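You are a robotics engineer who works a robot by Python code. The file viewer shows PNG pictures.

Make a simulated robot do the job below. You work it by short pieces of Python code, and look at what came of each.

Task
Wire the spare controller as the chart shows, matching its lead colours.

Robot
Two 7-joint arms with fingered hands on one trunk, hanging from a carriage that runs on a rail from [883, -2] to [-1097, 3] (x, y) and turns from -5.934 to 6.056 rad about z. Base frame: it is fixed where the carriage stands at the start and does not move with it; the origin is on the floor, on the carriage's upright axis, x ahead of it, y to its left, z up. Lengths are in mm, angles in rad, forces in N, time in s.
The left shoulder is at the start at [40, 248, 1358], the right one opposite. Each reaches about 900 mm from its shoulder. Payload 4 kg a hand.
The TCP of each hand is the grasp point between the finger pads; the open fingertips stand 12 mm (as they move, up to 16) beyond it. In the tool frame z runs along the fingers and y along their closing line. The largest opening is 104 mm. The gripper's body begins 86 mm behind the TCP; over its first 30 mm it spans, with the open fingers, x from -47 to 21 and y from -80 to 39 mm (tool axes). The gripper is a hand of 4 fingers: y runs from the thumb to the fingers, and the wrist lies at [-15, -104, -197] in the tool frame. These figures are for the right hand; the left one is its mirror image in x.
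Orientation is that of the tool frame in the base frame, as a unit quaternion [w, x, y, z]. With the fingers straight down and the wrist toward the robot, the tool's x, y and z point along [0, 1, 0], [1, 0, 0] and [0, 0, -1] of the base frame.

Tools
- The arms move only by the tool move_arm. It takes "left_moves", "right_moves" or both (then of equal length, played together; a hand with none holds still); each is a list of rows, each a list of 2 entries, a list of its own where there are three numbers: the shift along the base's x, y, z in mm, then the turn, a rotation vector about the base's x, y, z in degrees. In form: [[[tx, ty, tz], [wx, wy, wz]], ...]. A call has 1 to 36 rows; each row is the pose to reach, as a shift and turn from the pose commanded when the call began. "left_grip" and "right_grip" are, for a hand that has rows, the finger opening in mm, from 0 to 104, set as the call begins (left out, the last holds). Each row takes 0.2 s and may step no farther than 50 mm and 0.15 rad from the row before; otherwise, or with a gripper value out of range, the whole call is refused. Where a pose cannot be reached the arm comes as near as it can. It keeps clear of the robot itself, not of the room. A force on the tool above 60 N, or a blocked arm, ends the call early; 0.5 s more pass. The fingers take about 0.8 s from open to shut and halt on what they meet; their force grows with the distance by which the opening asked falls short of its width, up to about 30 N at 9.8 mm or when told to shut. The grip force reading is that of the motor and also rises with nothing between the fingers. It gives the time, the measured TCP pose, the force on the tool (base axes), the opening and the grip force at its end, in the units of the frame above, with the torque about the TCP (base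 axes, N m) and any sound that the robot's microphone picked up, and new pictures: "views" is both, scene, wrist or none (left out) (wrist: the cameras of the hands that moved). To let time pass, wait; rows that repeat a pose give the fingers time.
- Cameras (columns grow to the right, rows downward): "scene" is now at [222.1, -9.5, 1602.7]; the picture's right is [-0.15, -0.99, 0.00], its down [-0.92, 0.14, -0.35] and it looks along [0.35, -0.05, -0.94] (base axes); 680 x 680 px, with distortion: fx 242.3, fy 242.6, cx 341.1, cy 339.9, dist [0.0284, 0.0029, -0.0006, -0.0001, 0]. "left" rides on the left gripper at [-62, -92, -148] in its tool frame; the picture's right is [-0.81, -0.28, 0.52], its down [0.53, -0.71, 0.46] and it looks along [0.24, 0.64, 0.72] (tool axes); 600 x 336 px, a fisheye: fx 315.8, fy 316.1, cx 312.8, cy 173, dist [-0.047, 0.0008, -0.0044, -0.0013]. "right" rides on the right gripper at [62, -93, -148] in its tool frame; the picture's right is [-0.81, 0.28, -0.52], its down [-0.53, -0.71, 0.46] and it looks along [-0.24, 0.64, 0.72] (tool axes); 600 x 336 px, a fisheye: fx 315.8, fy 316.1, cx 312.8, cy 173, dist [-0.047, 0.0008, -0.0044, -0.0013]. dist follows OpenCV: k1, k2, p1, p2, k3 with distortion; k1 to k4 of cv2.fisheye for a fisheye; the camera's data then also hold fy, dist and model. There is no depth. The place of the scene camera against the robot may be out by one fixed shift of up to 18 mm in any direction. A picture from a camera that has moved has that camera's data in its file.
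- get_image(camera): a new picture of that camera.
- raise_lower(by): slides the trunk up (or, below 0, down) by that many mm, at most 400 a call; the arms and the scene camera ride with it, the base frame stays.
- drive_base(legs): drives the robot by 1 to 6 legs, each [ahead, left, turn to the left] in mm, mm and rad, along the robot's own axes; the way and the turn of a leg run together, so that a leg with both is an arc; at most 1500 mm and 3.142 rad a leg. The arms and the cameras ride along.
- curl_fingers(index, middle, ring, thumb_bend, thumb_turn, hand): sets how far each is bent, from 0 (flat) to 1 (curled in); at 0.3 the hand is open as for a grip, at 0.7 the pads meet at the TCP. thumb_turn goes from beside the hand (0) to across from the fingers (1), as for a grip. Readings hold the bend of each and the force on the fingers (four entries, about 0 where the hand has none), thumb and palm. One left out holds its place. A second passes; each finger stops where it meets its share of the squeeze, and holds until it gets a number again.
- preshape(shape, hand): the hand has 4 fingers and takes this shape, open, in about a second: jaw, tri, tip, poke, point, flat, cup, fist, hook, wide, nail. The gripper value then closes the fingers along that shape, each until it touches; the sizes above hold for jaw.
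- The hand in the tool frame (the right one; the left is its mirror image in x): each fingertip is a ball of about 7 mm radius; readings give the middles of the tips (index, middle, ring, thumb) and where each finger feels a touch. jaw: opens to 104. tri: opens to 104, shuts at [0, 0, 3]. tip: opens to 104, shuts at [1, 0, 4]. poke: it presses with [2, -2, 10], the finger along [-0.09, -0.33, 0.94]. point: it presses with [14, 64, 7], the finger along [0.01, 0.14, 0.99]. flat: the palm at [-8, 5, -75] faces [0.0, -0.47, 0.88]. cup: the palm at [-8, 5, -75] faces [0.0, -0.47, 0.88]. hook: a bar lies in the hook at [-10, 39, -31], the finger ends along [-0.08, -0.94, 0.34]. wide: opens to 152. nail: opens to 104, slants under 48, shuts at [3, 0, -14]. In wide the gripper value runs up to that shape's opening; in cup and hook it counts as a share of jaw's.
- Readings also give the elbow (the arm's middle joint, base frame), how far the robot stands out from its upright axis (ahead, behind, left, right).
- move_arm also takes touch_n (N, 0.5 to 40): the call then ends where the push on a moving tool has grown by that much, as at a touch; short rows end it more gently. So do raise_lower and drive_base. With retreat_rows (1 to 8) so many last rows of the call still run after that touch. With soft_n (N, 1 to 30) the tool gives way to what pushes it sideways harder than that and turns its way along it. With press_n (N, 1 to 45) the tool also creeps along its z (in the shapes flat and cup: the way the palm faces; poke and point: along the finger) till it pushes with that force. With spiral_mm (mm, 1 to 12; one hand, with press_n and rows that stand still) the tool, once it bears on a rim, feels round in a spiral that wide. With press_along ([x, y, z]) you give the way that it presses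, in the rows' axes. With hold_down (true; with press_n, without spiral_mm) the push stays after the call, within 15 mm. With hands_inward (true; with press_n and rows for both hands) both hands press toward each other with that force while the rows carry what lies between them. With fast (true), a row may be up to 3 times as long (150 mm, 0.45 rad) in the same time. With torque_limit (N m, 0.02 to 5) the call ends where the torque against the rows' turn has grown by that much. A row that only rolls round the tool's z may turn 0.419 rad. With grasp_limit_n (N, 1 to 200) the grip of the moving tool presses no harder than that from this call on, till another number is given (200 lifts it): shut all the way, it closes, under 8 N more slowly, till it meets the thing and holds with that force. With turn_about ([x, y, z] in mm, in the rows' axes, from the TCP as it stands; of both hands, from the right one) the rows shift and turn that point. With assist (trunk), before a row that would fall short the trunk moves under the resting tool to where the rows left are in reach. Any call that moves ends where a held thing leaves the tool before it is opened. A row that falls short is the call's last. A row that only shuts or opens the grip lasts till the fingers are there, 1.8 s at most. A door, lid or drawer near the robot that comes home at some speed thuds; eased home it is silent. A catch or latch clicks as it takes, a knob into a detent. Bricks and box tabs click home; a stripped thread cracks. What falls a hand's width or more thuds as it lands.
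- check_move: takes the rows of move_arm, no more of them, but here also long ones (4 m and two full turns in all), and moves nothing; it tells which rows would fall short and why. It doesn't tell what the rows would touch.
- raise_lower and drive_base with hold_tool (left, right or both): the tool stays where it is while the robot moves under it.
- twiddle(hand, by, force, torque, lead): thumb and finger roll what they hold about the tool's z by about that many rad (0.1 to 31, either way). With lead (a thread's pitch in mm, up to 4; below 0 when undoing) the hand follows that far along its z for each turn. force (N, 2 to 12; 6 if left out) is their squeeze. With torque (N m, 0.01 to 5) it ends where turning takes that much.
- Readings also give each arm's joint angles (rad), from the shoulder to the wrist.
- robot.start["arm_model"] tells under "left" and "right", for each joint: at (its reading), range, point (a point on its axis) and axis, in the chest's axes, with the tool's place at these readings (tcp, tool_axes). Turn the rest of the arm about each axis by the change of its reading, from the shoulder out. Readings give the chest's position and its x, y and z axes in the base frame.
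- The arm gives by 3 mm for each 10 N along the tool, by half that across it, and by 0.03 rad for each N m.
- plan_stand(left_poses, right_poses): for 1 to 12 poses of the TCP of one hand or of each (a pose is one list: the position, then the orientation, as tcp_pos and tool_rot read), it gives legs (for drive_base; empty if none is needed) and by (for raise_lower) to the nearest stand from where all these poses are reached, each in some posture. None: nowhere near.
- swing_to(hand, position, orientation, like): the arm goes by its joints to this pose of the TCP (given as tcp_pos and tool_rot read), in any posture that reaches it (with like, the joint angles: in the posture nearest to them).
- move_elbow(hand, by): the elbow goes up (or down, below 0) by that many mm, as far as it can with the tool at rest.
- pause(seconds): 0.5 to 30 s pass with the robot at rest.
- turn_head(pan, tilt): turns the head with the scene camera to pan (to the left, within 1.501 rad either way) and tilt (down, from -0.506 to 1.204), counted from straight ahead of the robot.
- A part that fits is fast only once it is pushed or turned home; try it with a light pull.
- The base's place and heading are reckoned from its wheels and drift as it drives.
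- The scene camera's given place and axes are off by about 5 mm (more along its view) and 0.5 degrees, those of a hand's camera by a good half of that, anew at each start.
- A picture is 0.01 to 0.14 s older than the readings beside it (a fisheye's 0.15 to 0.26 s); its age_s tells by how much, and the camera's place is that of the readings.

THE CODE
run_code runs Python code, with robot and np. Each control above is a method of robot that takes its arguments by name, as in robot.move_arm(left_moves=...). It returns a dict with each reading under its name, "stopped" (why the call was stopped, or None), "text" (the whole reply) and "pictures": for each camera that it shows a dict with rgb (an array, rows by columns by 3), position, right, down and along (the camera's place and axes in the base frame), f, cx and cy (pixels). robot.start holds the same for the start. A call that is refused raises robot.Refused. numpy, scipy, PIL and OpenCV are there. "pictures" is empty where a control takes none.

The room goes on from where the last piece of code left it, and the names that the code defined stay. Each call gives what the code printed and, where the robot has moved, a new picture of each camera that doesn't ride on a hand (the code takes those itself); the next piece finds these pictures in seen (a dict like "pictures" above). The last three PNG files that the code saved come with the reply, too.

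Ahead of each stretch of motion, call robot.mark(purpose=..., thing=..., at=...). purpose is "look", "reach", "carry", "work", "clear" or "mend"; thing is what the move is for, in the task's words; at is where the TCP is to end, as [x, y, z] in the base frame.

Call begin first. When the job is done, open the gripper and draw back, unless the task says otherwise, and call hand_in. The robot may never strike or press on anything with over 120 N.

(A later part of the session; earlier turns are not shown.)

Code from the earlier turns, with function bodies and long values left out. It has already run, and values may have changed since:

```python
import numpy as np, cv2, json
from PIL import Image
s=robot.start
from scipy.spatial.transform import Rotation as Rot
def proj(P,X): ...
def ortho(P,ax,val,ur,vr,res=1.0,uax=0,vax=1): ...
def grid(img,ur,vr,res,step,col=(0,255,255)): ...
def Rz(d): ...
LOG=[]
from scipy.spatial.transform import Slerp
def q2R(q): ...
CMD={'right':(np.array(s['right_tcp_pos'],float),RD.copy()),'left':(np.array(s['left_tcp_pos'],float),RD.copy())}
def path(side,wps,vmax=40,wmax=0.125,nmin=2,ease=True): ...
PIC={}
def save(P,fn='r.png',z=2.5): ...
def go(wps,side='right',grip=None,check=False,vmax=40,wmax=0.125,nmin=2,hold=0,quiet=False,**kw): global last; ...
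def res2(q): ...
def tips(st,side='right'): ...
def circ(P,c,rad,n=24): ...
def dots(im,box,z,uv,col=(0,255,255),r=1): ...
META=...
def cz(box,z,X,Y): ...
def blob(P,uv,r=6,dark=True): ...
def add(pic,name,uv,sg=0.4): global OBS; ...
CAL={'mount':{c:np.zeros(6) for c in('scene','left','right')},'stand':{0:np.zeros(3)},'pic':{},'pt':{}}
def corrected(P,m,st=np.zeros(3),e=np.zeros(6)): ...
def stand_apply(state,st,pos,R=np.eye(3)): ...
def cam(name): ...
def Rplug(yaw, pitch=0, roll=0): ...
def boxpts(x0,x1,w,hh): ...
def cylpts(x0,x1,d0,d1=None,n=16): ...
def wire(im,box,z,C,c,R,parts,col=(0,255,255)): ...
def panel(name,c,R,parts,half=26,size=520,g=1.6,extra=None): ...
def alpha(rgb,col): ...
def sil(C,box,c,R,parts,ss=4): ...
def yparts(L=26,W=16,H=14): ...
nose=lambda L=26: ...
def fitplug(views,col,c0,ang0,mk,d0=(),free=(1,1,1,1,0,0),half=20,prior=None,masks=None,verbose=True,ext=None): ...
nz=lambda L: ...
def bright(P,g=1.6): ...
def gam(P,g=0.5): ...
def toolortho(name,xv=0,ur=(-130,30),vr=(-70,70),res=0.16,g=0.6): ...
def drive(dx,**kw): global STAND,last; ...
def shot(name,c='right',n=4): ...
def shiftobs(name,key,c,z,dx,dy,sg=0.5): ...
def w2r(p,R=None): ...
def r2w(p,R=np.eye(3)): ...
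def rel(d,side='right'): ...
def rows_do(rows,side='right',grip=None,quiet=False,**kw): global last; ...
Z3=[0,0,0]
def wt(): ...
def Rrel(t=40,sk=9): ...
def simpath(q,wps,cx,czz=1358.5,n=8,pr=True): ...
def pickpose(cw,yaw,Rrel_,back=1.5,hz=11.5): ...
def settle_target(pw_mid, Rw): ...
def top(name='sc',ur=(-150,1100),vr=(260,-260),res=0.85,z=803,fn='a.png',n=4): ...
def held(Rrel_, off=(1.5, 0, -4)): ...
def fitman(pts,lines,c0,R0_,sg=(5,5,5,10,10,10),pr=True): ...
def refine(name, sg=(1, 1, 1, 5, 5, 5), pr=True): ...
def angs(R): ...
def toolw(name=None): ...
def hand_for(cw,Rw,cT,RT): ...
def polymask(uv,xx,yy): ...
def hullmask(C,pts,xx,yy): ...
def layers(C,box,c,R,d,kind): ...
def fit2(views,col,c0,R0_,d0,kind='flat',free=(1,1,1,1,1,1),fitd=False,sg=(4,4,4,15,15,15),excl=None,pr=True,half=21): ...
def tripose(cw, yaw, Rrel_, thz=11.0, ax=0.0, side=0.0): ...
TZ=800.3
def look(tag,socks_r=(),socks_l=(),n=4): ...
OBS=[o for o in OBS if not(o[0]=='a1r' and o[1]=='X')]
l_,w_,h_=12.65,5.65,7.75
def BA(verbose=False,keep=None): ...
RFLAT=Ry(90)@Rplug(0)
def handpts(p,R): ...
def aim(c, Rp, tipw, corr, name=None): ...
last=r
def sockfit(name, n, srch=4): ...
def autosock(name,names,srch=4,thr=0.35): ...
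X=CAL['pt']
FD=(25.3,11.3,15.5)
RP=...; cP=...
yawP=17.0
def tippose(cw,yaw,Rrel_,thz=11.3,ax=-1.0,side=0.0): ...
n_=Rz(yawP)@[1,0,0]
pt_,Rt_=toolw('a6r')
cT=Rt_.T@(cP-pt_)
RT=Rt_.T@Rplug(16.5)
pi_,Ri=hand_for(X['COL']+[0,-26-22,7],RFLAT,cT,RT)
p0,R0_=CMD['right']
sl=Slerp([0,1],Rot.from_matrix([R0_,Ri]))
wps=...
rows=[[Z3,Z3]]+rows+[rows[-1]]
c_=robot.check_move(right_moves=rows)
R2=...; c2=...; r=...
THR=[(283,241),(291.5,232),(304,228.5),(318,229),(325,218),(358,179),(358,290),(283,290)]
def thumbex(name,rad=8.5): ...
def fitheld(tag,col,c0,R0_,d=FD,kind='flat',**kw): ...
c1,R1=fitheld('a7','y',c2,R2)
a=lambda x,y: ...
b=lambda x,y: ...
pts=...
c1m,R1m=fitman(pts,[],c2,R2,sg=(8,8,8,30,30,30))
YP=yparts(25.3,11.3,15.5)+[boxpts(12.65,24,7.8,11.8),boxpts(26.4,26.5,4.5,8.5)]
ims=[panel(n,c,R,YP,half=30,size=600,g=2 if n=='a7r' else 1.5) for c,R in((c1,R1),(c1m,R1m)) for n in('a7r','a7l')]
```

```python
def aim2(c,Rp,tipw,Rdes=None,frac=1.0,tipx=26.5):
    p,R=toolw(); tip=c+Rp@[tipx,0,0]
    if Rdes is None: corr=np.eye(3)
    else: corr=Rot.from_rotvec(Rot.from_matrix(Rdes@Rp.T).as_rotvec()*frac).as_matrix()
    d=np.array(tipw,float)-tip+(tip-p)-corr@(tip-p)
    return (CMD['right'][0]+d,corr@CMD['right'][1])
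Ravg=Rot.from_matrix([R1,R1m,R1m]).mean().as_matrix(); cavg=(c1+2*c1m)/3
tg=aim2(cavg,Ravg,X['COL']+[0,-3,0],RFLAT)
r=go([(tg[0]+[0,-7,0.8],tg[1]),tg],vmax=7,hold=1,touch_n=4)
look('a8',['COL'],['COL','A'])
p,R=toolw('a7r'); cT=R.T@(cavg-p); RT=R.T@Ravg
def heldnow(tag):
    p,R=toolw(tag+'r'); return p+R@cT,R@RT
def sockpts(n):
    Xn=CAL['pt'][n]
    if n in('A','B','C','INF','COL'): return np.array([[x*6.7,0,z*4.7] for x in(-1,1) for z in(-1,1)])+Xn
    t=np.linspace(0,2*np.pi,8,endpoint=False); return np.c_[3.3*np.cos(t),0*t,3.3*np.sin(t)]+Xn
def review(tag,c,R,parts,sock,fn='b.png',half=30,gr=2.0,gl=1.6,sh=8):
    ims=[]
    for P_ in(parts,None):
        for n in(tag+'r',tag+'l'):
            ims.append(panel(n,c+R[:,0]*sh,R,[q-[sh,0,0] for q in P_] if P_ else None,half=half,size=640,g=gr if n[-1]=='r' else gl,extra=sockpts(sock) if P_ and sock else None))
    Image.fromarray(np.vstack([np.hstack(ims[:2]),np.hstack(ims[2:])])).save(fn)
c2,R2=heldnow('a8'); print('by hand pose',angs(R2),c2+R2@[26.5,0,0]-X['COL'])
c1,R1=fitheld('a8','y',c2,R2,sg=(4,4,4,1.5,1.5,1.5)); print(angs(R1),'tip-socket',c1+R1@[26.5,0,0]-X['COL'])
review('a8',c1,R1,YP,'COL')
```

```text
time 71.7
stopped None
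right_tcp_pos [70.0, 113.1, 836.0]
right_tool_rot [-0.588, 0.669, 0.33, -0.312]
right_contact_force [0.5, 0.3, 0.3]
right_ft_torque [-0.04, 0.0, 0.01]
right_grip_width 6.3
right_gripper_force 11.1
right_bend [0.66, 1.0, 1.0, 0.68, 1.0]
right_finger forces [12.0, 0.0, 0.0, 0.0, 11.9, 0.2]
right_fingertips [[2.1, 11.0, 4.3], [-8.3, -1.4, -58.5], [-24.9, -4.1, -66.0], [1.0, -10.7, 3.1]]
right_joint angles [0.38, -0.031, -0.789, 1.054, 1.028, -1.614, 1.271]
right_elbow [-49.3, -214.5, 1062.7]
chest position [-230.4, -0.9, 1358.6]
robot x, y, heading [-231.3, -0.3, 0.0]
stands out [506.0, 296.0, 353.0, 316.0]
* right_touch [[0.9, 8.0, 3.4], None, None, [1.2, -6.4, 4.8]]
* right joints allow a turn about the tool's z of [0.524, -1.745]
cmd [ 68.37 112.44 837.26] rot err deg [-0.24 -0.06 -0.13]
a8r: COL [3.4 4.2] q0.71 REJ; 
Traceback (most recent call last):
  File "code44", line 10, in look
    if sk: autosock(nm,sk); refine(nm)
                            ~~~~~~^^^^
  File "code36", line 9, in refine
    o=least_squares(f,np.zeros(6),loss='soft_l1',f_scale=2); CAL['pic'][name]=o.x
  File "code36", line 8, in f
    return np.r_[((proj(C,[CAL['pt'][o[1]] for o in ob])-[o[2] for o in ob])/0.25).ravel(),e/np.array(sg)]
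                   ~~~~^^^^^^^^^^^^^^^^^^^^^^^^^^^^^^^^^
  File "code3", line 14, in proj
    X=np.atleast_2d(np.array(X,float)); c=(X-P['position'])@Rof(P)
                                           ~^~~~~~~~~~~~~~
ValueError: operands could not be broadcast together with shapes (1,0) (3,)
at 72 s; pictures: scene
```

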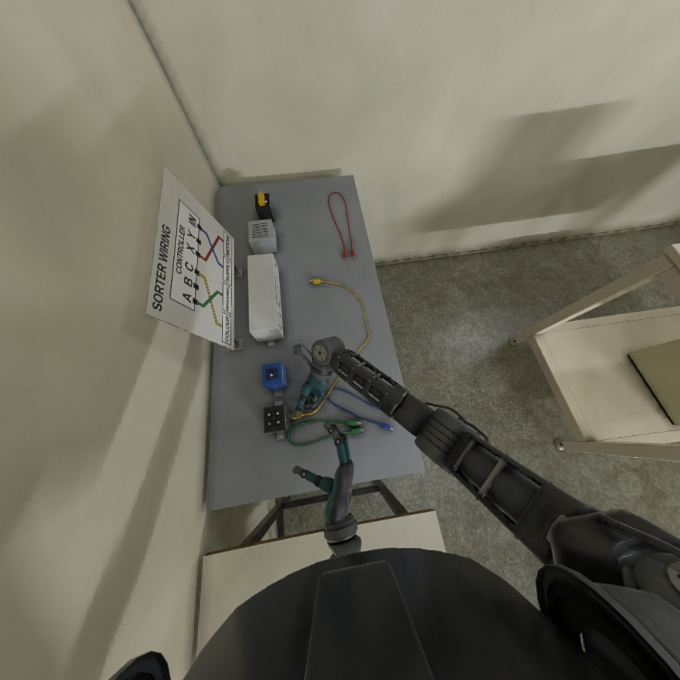

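```python
def look(tag,socks_r=(),socks_l=(),n=4):
    shot(tag+'r','right',n); shot(tag+'l','left',n)
    for nm,sk in((tag+'r',socks_r),(tag+'l',socks_l)):
        if sk:
            autosock(nm,sk,4 if nm[-1]=='r' else 2)
            if any(o[0]==nm for o in OBS): refine(nm)
CAL['pic']['a8l']=CAL['pic']['a7l'].copy()
p,R=toolw('a7r'); cT=R.T@(cavg-p); RT=R.T@Ravg
def heldnow(tag):
    p,R=toolw(tag+'r'); return p+R@cT,R@RT
def sockpts(n):
    Xn=CAL['pt'][n]
    if n in('A','B','C','INF','COL'): return np.array([[x*6.7,0,z*4.7] for x in(-1,1) for z in(-1,1)])+Xn
    t=np.linspace(0,2*np.pi,8,endpoint=False); return np.c_[3.3*np.cos(t),0*t,3.3*np.sin(t)]+Xn
def review(tag,c,R,parts,sock,fn='b.png',half=30,gr=2.0,gl=1.6,sh=8):
    ims=[]
    for P_ in(parts,None):
        for n in(tag+'r',tag+'l'):
            ims.append(panel(n,c+R[:,0]*sh,R,[q-[sh,0,0] for q in P_] if P_ else None,half=half,size=700,g=gr if n[-1]=='r' else gl,extra=sockpts(sock) if P_ and sock else None))
    Image.fromarray(np.vstack([np.hstack(ims[:2]),np.hstack(ims[2:])])).save(fn)
c2,R2=heldnow('a8'); print('by hand pose',angs(R2),c2+R2@[26.5,0,0]-X['COL'])
review('a8',c2,R2,YP,'COL',gr=2.6,gl=2.2,sh=12,half=28)
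```

```text
by hand pose [-0.4 -0.3  0. ] [ 1.31 -0.73 -1.59]
at 72 s; pictures: b.png
```

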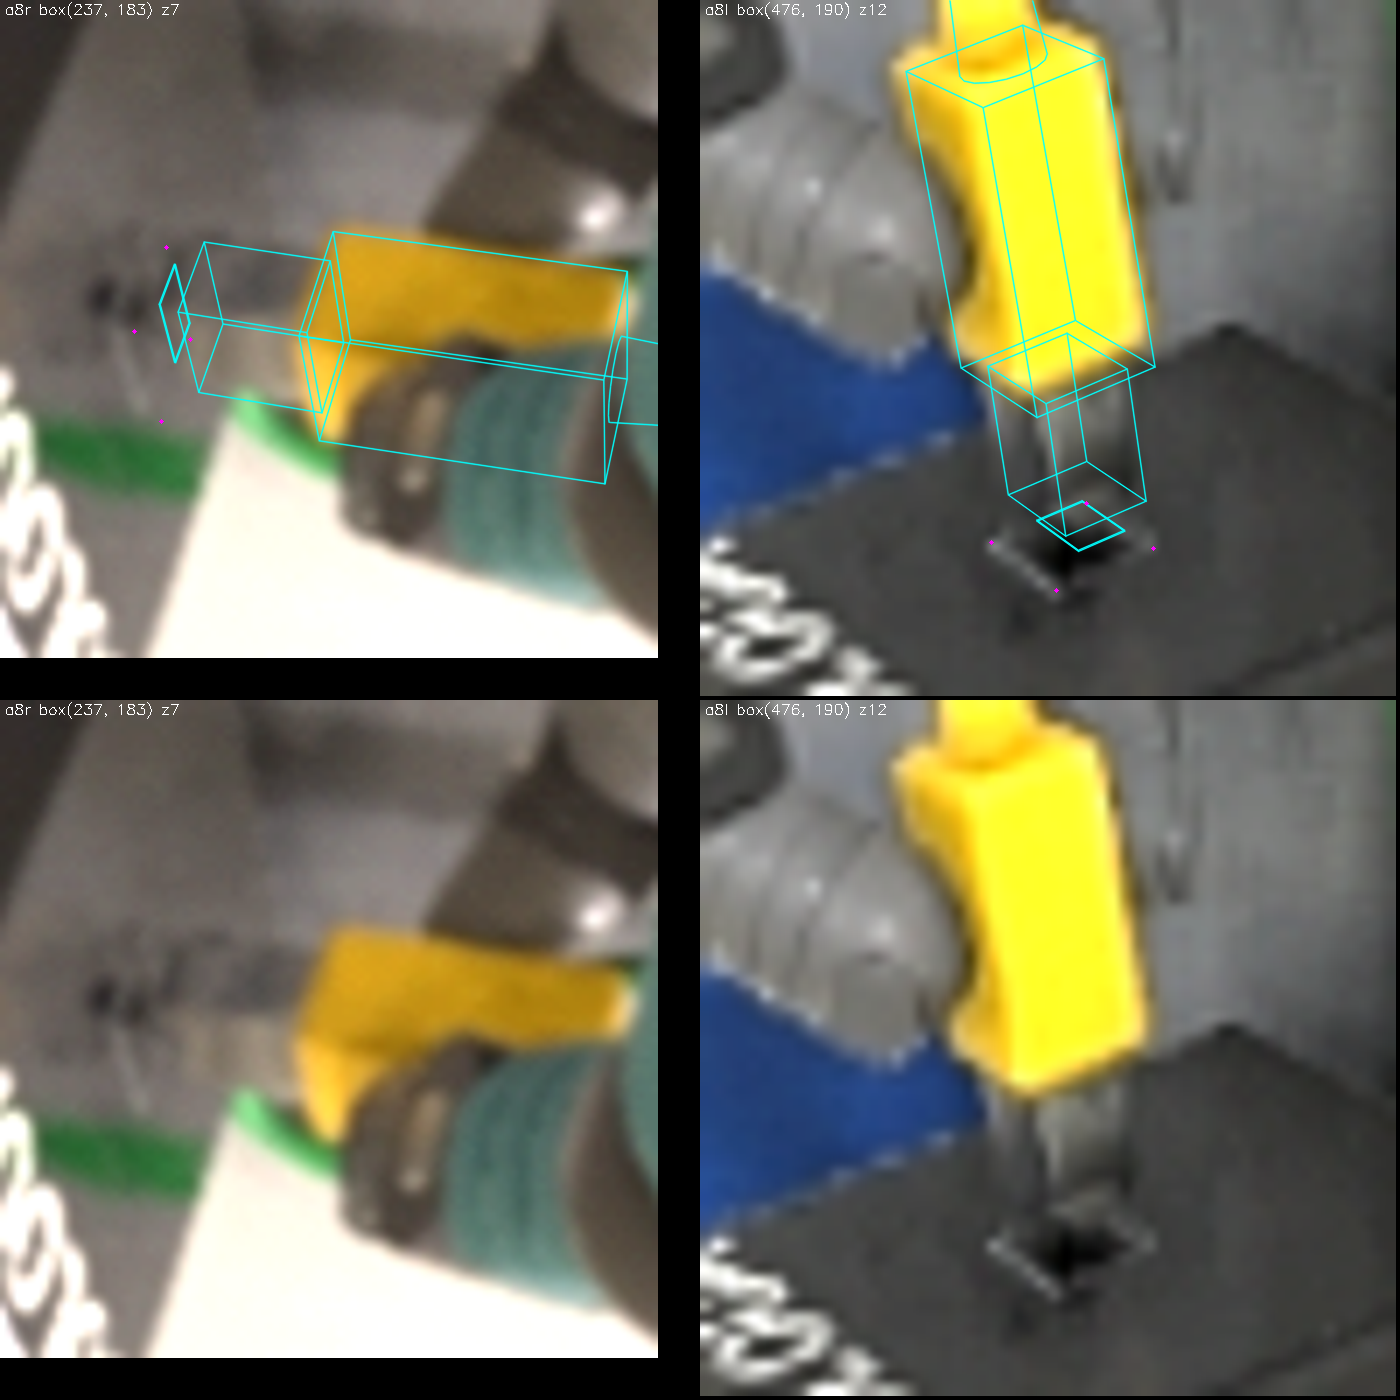

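```python
REFS={}
def facepatch(name,xc,zc,hx,hz,res=0.25):
    return ortho(cam(name),1,143.4,(xc-hx,xc+hx),(zc+hz,zc-hz),res,0,2).astype(np.float32).mean(2)
def defref(key,name,xc,zc,hx,hz):
    REFS[key]=(facepatch(name,xc,zc,hx,hz),xc,zc,hx,hz); CAL['pt'][key]=np.array([xc,143.4,zc],float); add(name,key,proj(cam(name),CAL['pt'][key])[0],0.15)
def textobs(name,keys,m=9):
    for key in keys:
        T_,xc,zc,hx,hz=REFS[key]; I=facepatch(name,xc,zc,hx+m,hz+m)
        cc=cv2.matchTemplate(I,T_,cv2.TM_CCOEFF_NORMED); j,i=np.unravel_index(cc.argmax(),cc.shape)
        d=np.array([i*0.25-m,0,-(j*0.25-m)]); uv=proj(cam(name),np.array([xc,143.4,zc])+d)[0]
        ok=cc.max()>0.7 and 0<i<cc.shape[1]-1 and 0<j<cc.shape[0]-1
        print(name,key,d,'ncc %.2f'%cc.max(),'' if ok else 'REJ',end='; ')
        if ok: add(name,key,uv,0.3)
    print()
im=ortho(gam(cam('a4r')),1,143.4,(15,240),(880,795),0.16,0,2); Image.fromarray(grid(im,(15,240),(880,795),0.16,10)).save('a.png')
defref('COLt1','a4r',50,860,14,7); defref('COLt2','a4r',76,860,14,7); defref('INFt1','a4r',179,860,14,6); defref('INFt2','a4r',206,860,14,6)
for n in('a7r','a8r','a7l','a8l'): textobs(n,['COLt1','COLt2'])
autosock('a8l',['A'],2)
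```

```text
a7r COLt1 [0.5 0.  0.5] ncc 0.95 ; a7r COLt2 [0.5 0.  0.5] ncc 0.97 ; 
a8r COLt1 [7.   0.   2.75] ncc 0.87 ; a8r COLt2 [6.   0.   2.75] ncc 0.91 ; 
a7l COLt1 [-0.5  0.  -0. ] ncc 0.91 ; a7l COLt2 [-0.5  0.  -0. ] ncc 0.87 ; 
a8l COLt1 [-0.25  0.   -0.  ] ncc 0.91 ; a8l COLt2 [-0.25  0.   -0.  ] ncc 0.87 ; 
a8l: A [ 2.6 -2.8] q0.44 REJ;
at 72 s; pictures: a.png
```

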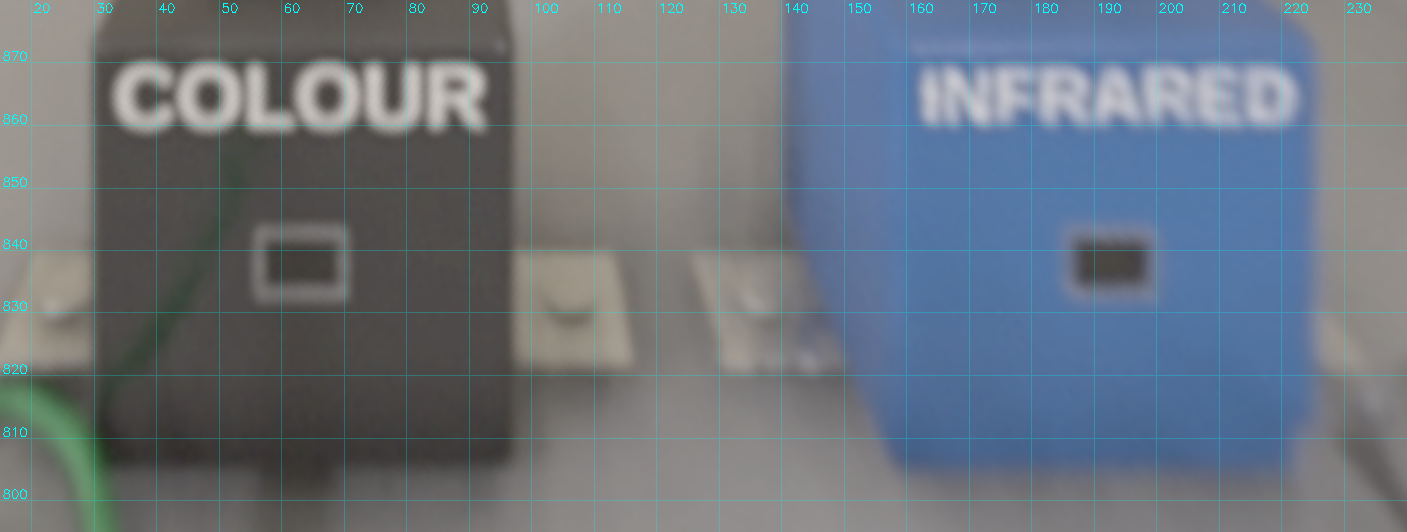

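```python
defref('COLt1','a4r',48,864,15,7); defref('COLt2','a4r',78,864,15,7); defref('INFt1','a4r',178,864,15,6); defref('INFt2','a4r',207,864,15,6)
for n in('a7r','a8r','a7l','a8l'): textobs(n,['COLt1','COLt2'])
OBS=[o for o in OBS if not(o[0]=='a8l' and o[1]=='COL')]; add('a8l','COL',[o for o in OBS if o[0]=='a7l' and o[1]=='COL'][0][2],0.25)
for n in('a7r','a8r','a7l','a8l'): refine(n)
c2,R2=heldnow('a8'); print('by hand pose',angs(R2),c2+R2@[26.5,0,0]-X['COL'])
c1,R1=fitheld('a8','y',c2,R2,sg=(4,4,4,.3,.3,.3)); print(angs(R1),'tip-socket',c1+R1@[26.5,0,0]-X['COL'])
review('a8',c1,R1,YP,'COL',gr=2.2,gl=1.6,sh=12,half=28)
```

```text
a7r COLt1 [0.5 0.  0.5] ncc 0.93 ; a7r COLt2 [0.5 0.  0.5] ncc 0.95 ; 
a8r COLt1 [7.  0.  2.5] ncc 0.81 ; a8r COLt2 [6.  0.  2.5] ncc 0.87 ; 
a7l COLt1 [-0.5   0.   -0.25] ncc 0.90 ; a7l COLt2 [-0.5   0.   -0.25] ncc 0.83 ; 
a8l COLt1 [-0.25  0.   -0.25] ncc 0.90 ; a8l COLt2 [-0.25  0.   -0.  ] ncc 0.83 ; 
a7r pic err [-0.38 -0.39 -0.83  0.62 -1.97  1.73] res px [-0.3  0.1  0.1 -0.   0.2 -0. ]
a8r pic err [-0.9  -1.36  0.14 -2.07  1.57  3.82] res px [-0.1 -0.1  0.1  0.1]
a7l pic err [-0.1  -0.06  0.41  1.99  0.58 -0.89] res px [ 0.3  0.1  0.  -0.  -0.1 -0.  -0.1 -0. ]
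a8l pic err [-0.04 -0.03  0.28  1.43  0.41 -0.43] res px [-0.2  0.   0.  -0.1  0.2  0. ]
by hand pose [-0.2 -0.4 -0.1] [ 0.02 -2.89 -1.33]
c [ 63.95 114.04 837.38] moved [ 0.92 -0.    0.53 -0.07  0.18 -0.83] dims (25.3, 11.3, 15.5) cost 3.9
[-1.  -0.5 -0.2] tip-socket [ 1.33 -2.9  -0.83]
at 72 s; pictures: b.png
```

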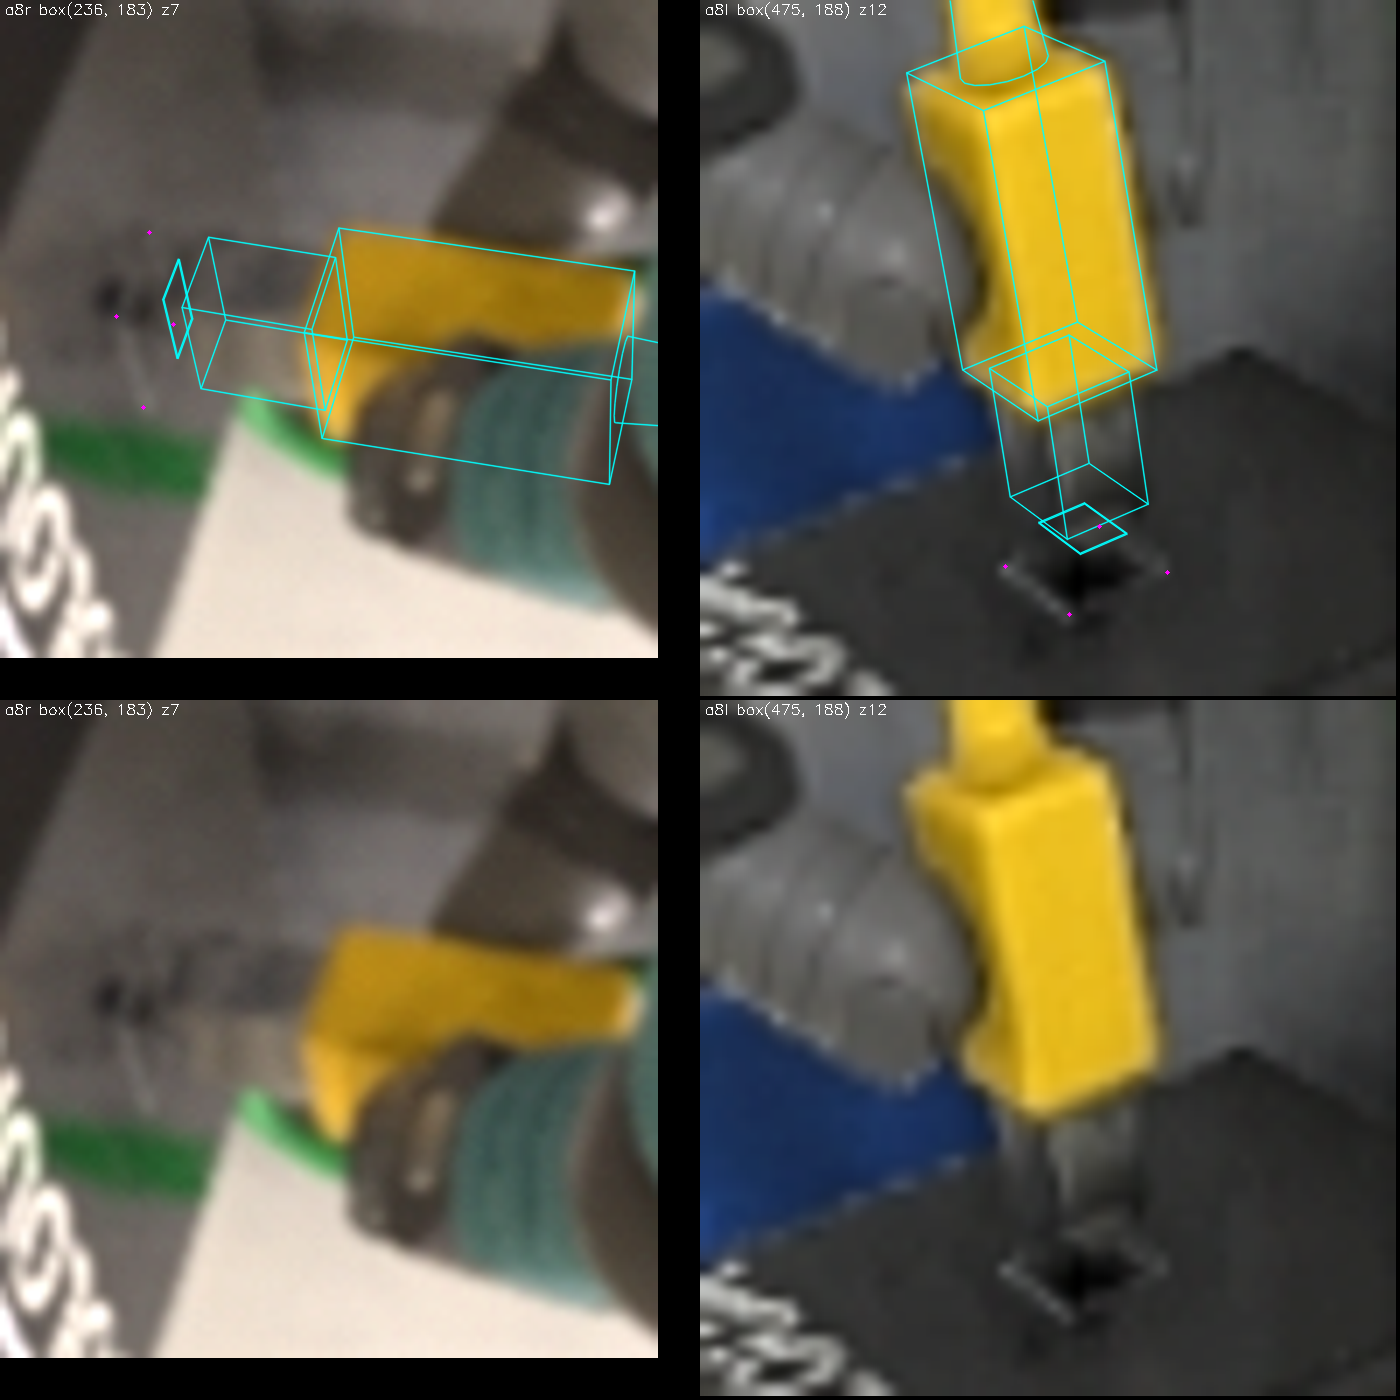

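```python
robot.mark(purpose='work',thing='yellow lead plug into the COLOUR sensor',at=[69,130,837])
y0=last['right_tcp_pos'][1]
r=rows_do([([-0.7,y,0.9],Z3) for y in(1.5,4,6.5,9,11.5,14,16.5,19)],touch_n=10)
print('went',last['right_tcp_pos'][1]-y0)
def after(tag,keys,prevl,sock,col='y',parts=None,d=None,kind='flat',rv=True,**kw):
    look(tag); CAL['pic'][tag+'l']=CAL['pic'][prevl].copy()
    textobs(tag+'r',keys)
    if any(o[0]==tag+'r' for o in OBS): refine(tag+'r')
    c2,R2=heldnow(tag); print('by hand pose',angs(R2),c2-CAL['pt'][sock])
    c1,R1=fitheld(tag,col,c2,R2,d or FD,kind,**kw); print('fit',angs(R1),'centre-socket',c1-CAL['pt'][sock])
    if rv: review(tag,c1,R1,parts or YP,sock,gr=2.0,gl=1.6,sh=4,half=30)
    return c1,R1
c1,R1=after('a9',['COLt1','COLt2'],'a8l','COL',sg=(6,6,6,3,3,3))
```

```text
time 73.9
stopped None
right_tcp_pos [71.0, 124.9, 835.8]
right_tool_rot [-0.586, 0.669, 0.332, -0.314]
right_contact_force [0.6, -9.3, 2.6]
right_ft_torque [-0.01, 0.05, 0.03]
right_grip_width 7.1
right_gripper_force 11.8
right_bend [0.66, 1.0, 1.0, 0.68, 1.0]
right_finger forces [9.7, 0.0, 0.0, 0.0, 12.2, 0.0]
right_fingertips [[1.2, 10.9, 3.9], [-8.3, -1.4, -58.5], [-24.9, -4.1, -66.0], [-0.9, -11.3, 3.2]]
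right_joint angles [0.447, -0.026, -0.906, 1.005, 1.131, -1.546, 1.297]
right_elbow [-34.1, -215.7, 1075.6]
chest position [-230.5, -0.7, 1358.1]
robot x, y, heading [-231.3, -0.3, 0.0]
stands out [507.0, 296.0, 352.0, 317.0]
* right_touch [[1.9, 6.8, 3.9], None, None, [-0.7, -6.0, 3.9]]
* right joints allow a turn about the tool's z of [0.524, -1.745]
went 11.800000000000011
a9r COLt1 [2.25 0.   2.  ] ncc 0.70 REJ; a9r COLt2 [1.75 0.   2.  ] ncc 0.77 ; 
a9r pic err [ 0.14 -0.4  -0.5  -1.38 -2.    1.2 ] res px [ 0. -0.]
by hand pose [-0.1 -0.5  0.1] [  1.19 -16.49  -1.55]
c [ 63.42 124.83 836.26] moved [-0.86 -2.12 -0.19  2.85  4.88  6.24] dims (25.3, 11.3, 15.5) cost 7.4
fit [ 6.1  2.6 -4.6] centre-socket [  0.33 -18.61  -1.74]
at 74 s; pictures: scene, b.png
```

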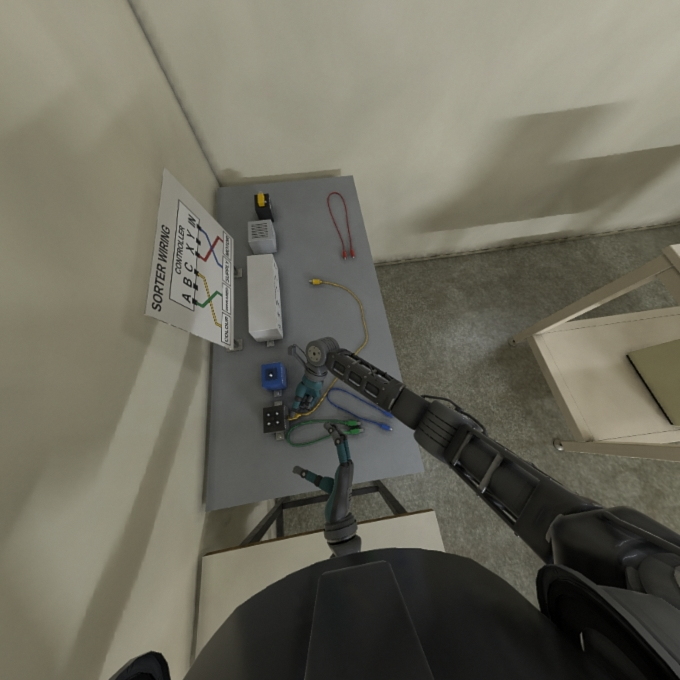

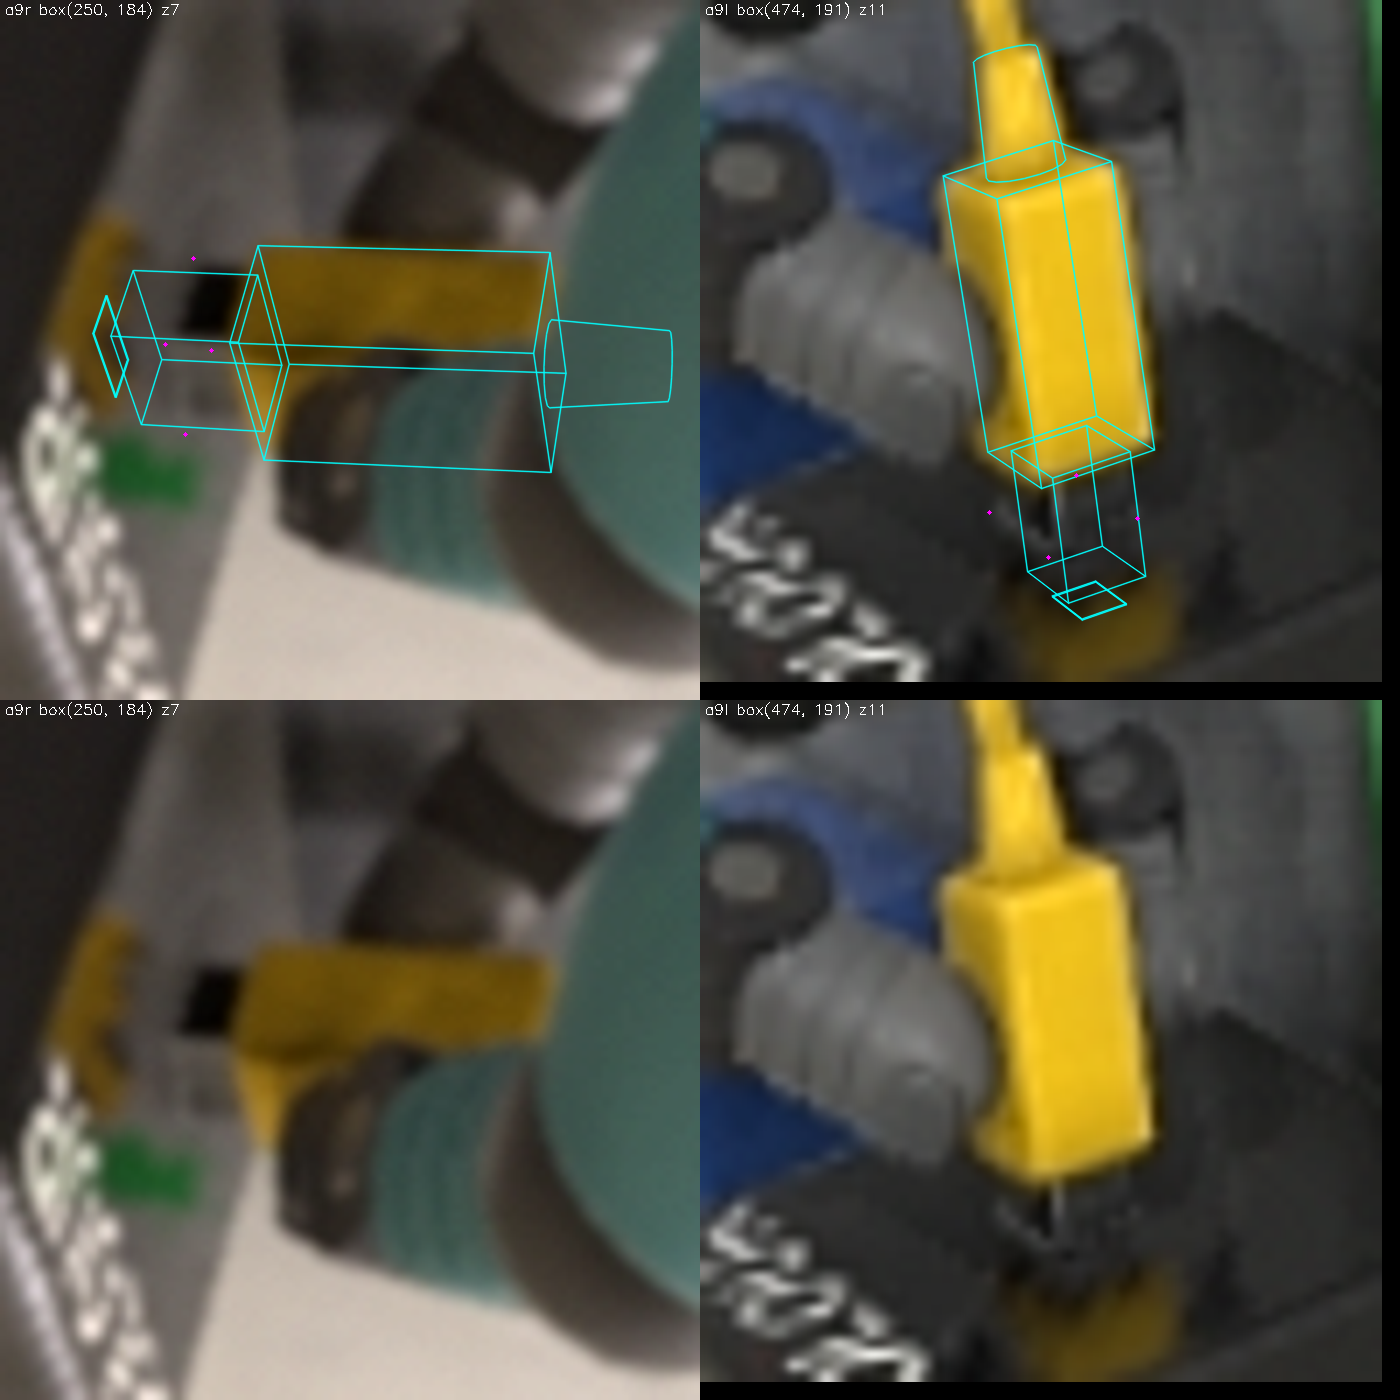

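```python
y0=last['right_tcp_pos'][1]
r=rows_do([([-0.6,y,1.3],Z3) for y in(1.5,4,6.5,9,11.5)],touch_n=11)
print('went',last['right_tcp_pos'][1]-y0); print([k for k in r if 'sound' in k or 'heard' in k], r['text'][-300:])
c1,R1=after('a10',['COLt1','COLt2'],'a8l','COL',sg=(6,6,6,3,3,3))
```

```text
time 75.4
stopped None
right_tcp_pos [70.6, 132.5, 836.4]
right_tool_rot [-0.586, 0.67, 0.331, -0.314]
right_contact_force [0.7, -15.3, 2.6]
right_ft_torque [-0.02, 0.04, 0.07]
right_grip_width 6.7
right_gripper_force 10.7
right_bend [0.66, 1.0, 1.0, 0.67, 1.0]
right_finger forces [10.3, 0.0, 0.0, 0.0, 12.7, 0.0]
right_fingertips [[1.2, 10.9, 3.9], [-8.3, -1.4, -58.5], [-24.9, -4.1, -66.0], [-1.9, -11.1, 3.0]]
right_joint angles [0.499, -0.023, -0.998, 0.976, 1.218, -1.497, 1.314]
right_elbow [-21.9, -215.7, 1084.6]
chest position [-230.6, -2.0, 1358.1]
robot x, y, heading [-231.3, -0.3, 0.0]
stands out [508.0, 296.0, 351.0, 318.0]
* right_touch [[1.2, 6.5, 3.6], None, None, [-2.2, -5.8, 3.3]]
* right joints allow a turn about the tool's z of [0.524, -1.745]
went 7.599999999999994
[] : [0.524, -1.745]
trunk travel left (down, up): [-481.0, 282.0]
robot x, y, heading: [-231.3, -0.3, 0.0]
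stands out: [508.0, 296.0, 351.0, 318.0]
chest position: [-230.6, -2.0, 1358.1]
chest axes: [[1.0, -0.0016, 0.0001], [0.0016, 1.0, -0.0024], [-0.0001, 0.0024, 1.0]]
head pan, tilt: [-0.152, 1.21]
a10r COLt1 [4.75 0.   2.5 ] ncc 0.66 REJ; a10r COLt2 [3.75 0.   2.5 ] ncc 0.63 REJ; 
by hand pose [-0.  -0.5  0. ] [ 2.8  -8.39  0.03]
c [ 63.01 140.1  836.66] moved [-2.88  5.05 -1.37  3.75 14.8   0.83] dims (25.3, 11.3, 15.5) cost 44.0
fit [  0.5   3.3 -14.7] centre-socket [-0.08 -3.34 -1.34]
at 75 s; pictures: scene, b.png
```

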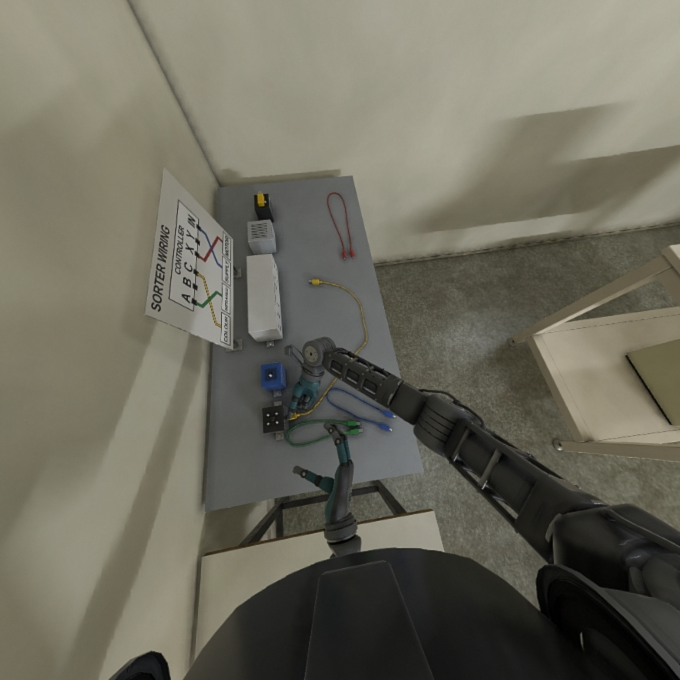

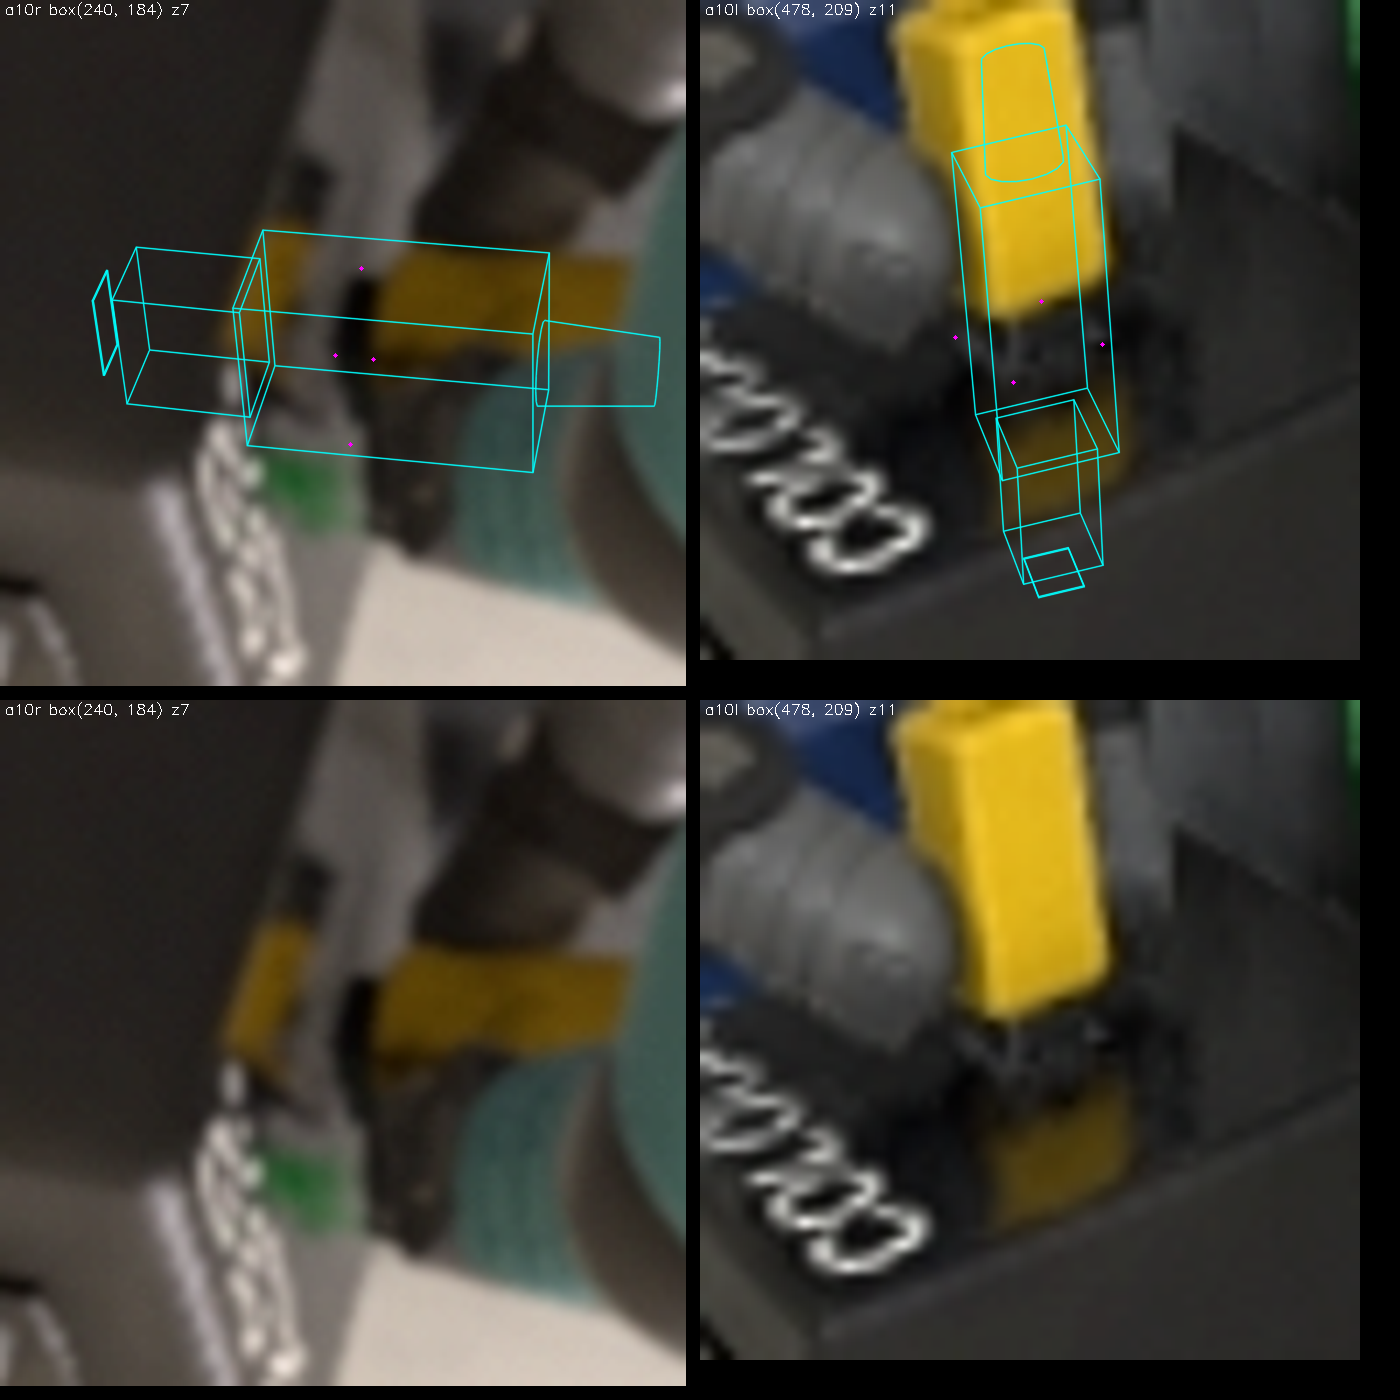

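```python
def beyond(name,sock,ygap=1.0):
    C=cam(name); Xs=CAL['pt'][sock]; uv=proj(C,np.array([[x,y,z] for x in(-14,14) for y in(ygap+2,40) for z in(-12,12)])+Xs)
    return uv[cv2.convexHull(uv.astype(np.float32),returnPoints=False)[:,0]]
def fitleft(name,sock,col,d=FD,kind='flat',y0=-17,ex=True,free=(0,1,1,0,0,0),R=None):
    Xs=CAL['pt'][sock]; c,R,_=fit2([name],col,Xs+[0,y0,0],RFLAT if R is None else R,d,kind,free=free,sg=(3,8,3,3,3,3),excl={name:([thumbex(name)] if ex else [])+[beyond(name,sock,4)]},pr=False)
    print(name,'centre-socket',c-Xs,angs(R),'gap',round(-(c-Xs)[1]-d[0]/2-0.35,1)); return c,R
for n in('a9l','a10l'):
    textobs(n,['COLt1','COLt2']); refine(n)
ims=[]
for n in('a9l','a10l'):
    c,R=fitleft(n,'COL','y',free=(0,1,1,1,1,0)); ims.append(panel(n,c,R,YP,half=30,size=720,g=2,extra=sockpts('COL')))
Image.fromarray(np.hstack(ims)).save('b.png')
for r_ in LOG[-2:]: print([l for l in r_['text'].split('\n') if not l.startswith('left')][:3], [k for k in r_ if k not in s])
```

```text
a9l COLt1 [ 0.   0.  -0.5] ncc 0.90 ; a9l COLt2 [-0.25  0.   -0.25] ncc 0.77 ; 
a9l pic err [ 0.06  0.08  0.32  1.16 -0.87 -0.56] res px [-0.1  0.1  0.1 -0.1]
a10l COLt1 [ 1.25  0.   -0.25] ncc 0.89 ; a10l COLt2 [ 2.    0.   -0.25] ncc 0.83 ; 
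a10l pic err [0.06 0.15 0.09 0.61 0.07 1.72] res px [-0.1 -0.1  0.1  0.1]
a9l centre-socket [  0.   -19.41  -1.12] [-0.1  2.  -4.3] gap 6.4
a10l centre-socket [  0.   -18.42  -0.59] [ 0.  -0.2 -4.5] gap 5.4
['time: 73.9', 'right_tcp_pos: [71.0, 124.9, 835.8]', 'right_tool_rot: [-0.586, 0.669, 0.332, -0.314]'] ['right_touch', "right joints allow a turn about the tool's z of"]
['time: 75.4', 'right_tcp_pos: [70.6, 132.5, 836.4]', 'right_tool_rot: [-0.586, 0.67, 0.331, -0.314]'] ['right_touch', "right joints allow a turn about the tool's z of"]
at 75 s; pictures: b.png
```

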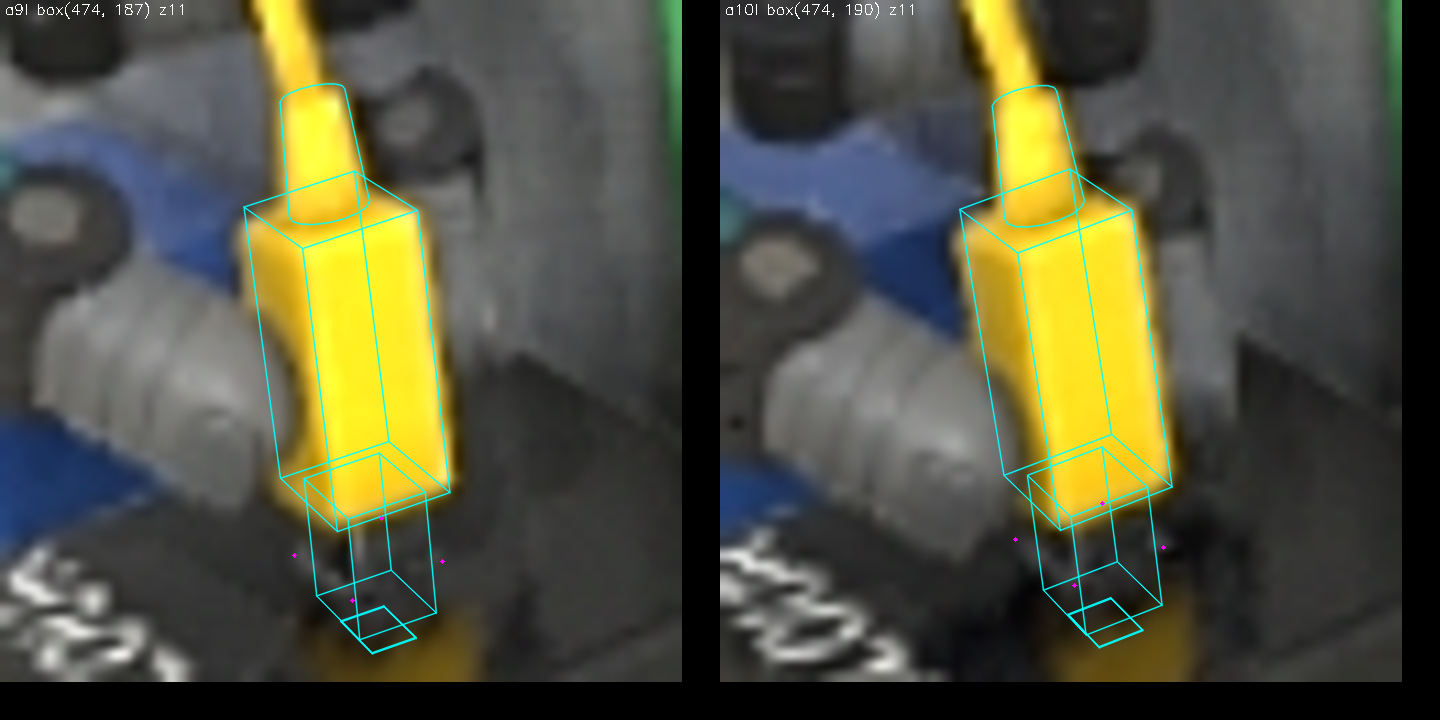

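```python
print(CMD['right'][0],last['right_tcp_pos'])
r=rows_do([([0,-5,0],Z3),([0,-10,0],Z3),([0,-12,0],Z3)])
shot('a11l','left'); textobs('a11l',['COLt1','COLt2']); refine('a11l'); c,R=fitleft('a11l','COL','y',free=(0,1,1,1,1,0))
print('tips rel plug',wt()-c)
Image.fromarray(panel('a11l',c,R,None,half=34,size=800,g=2,extra=wt())).save('b.png')
```

```text
[ 67.07 142.94 839.46] [70.6, 132.5, 836.4]
time 76.3
stopped None
right_tcp_pos [69.5, 129.7, 838.0]
right_tool_rot [-0.589, 0.667, 0.333, -0.311]
right_contact_force [2.1, -0.8, -1.4]
right_ft_torque [0.08, -0.01, 0.0]
right_grip_width 6.9
right_gripper_force 12.3
right_bend [0.66, 1.0, 1.0, 0.68, 1.0]
right_finger forces [14.1, 0.1, 0.1, 0.0, 12.2, 0.0]
right_fingertips [[1.2, 10.9, 3.9], [-8.3, -1.4, -58.5], [-24.9, -4.1, -66.0], [0.9, -11.0, 3.1]]
right_joint angles [0.485, 0.0, -0.995, 1.012, 1.22, -1.497, 1.319]
right_elbow [-26.8, -221.8, 1080.0]
chest position [-230.5, 0.1, 1360.0]
robot x, y, heading [-231.3, -0.3, 0.0]
stands out [505.0, 296.0, 353.0, 317.0]
* right_touch [[0.3, 7.0, 3.6], None, None, [1.0, -6.5, 3.8]]
* right joints allow a turn about the tool's z of [0.524, -1.745]
a11l COLt1 [-3.5  0.   1. ] ncc 0.90 ; a11l COLt2 [-3.5  0.   1. ] ncc 0.74 ; 
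a11l pic err [ 0.3  -0.46 -0.02 -1.03 -0.15 -2.9 ] res px [-0.1 -0.1  0.1  0.1]
a11l centre-socket [  0.   -18.02   0.94] [ 0.1 -2.6 -4.3] gap 5.0
tips rel plug [[  6.25   6.69 -12.23]
 [ 50.18 -36.06   7.21]
 [ 46.35 -53.65  11.11]
 [  5.02   7.82   9.63]]
at 76 s; pictures: scene, b.png
```

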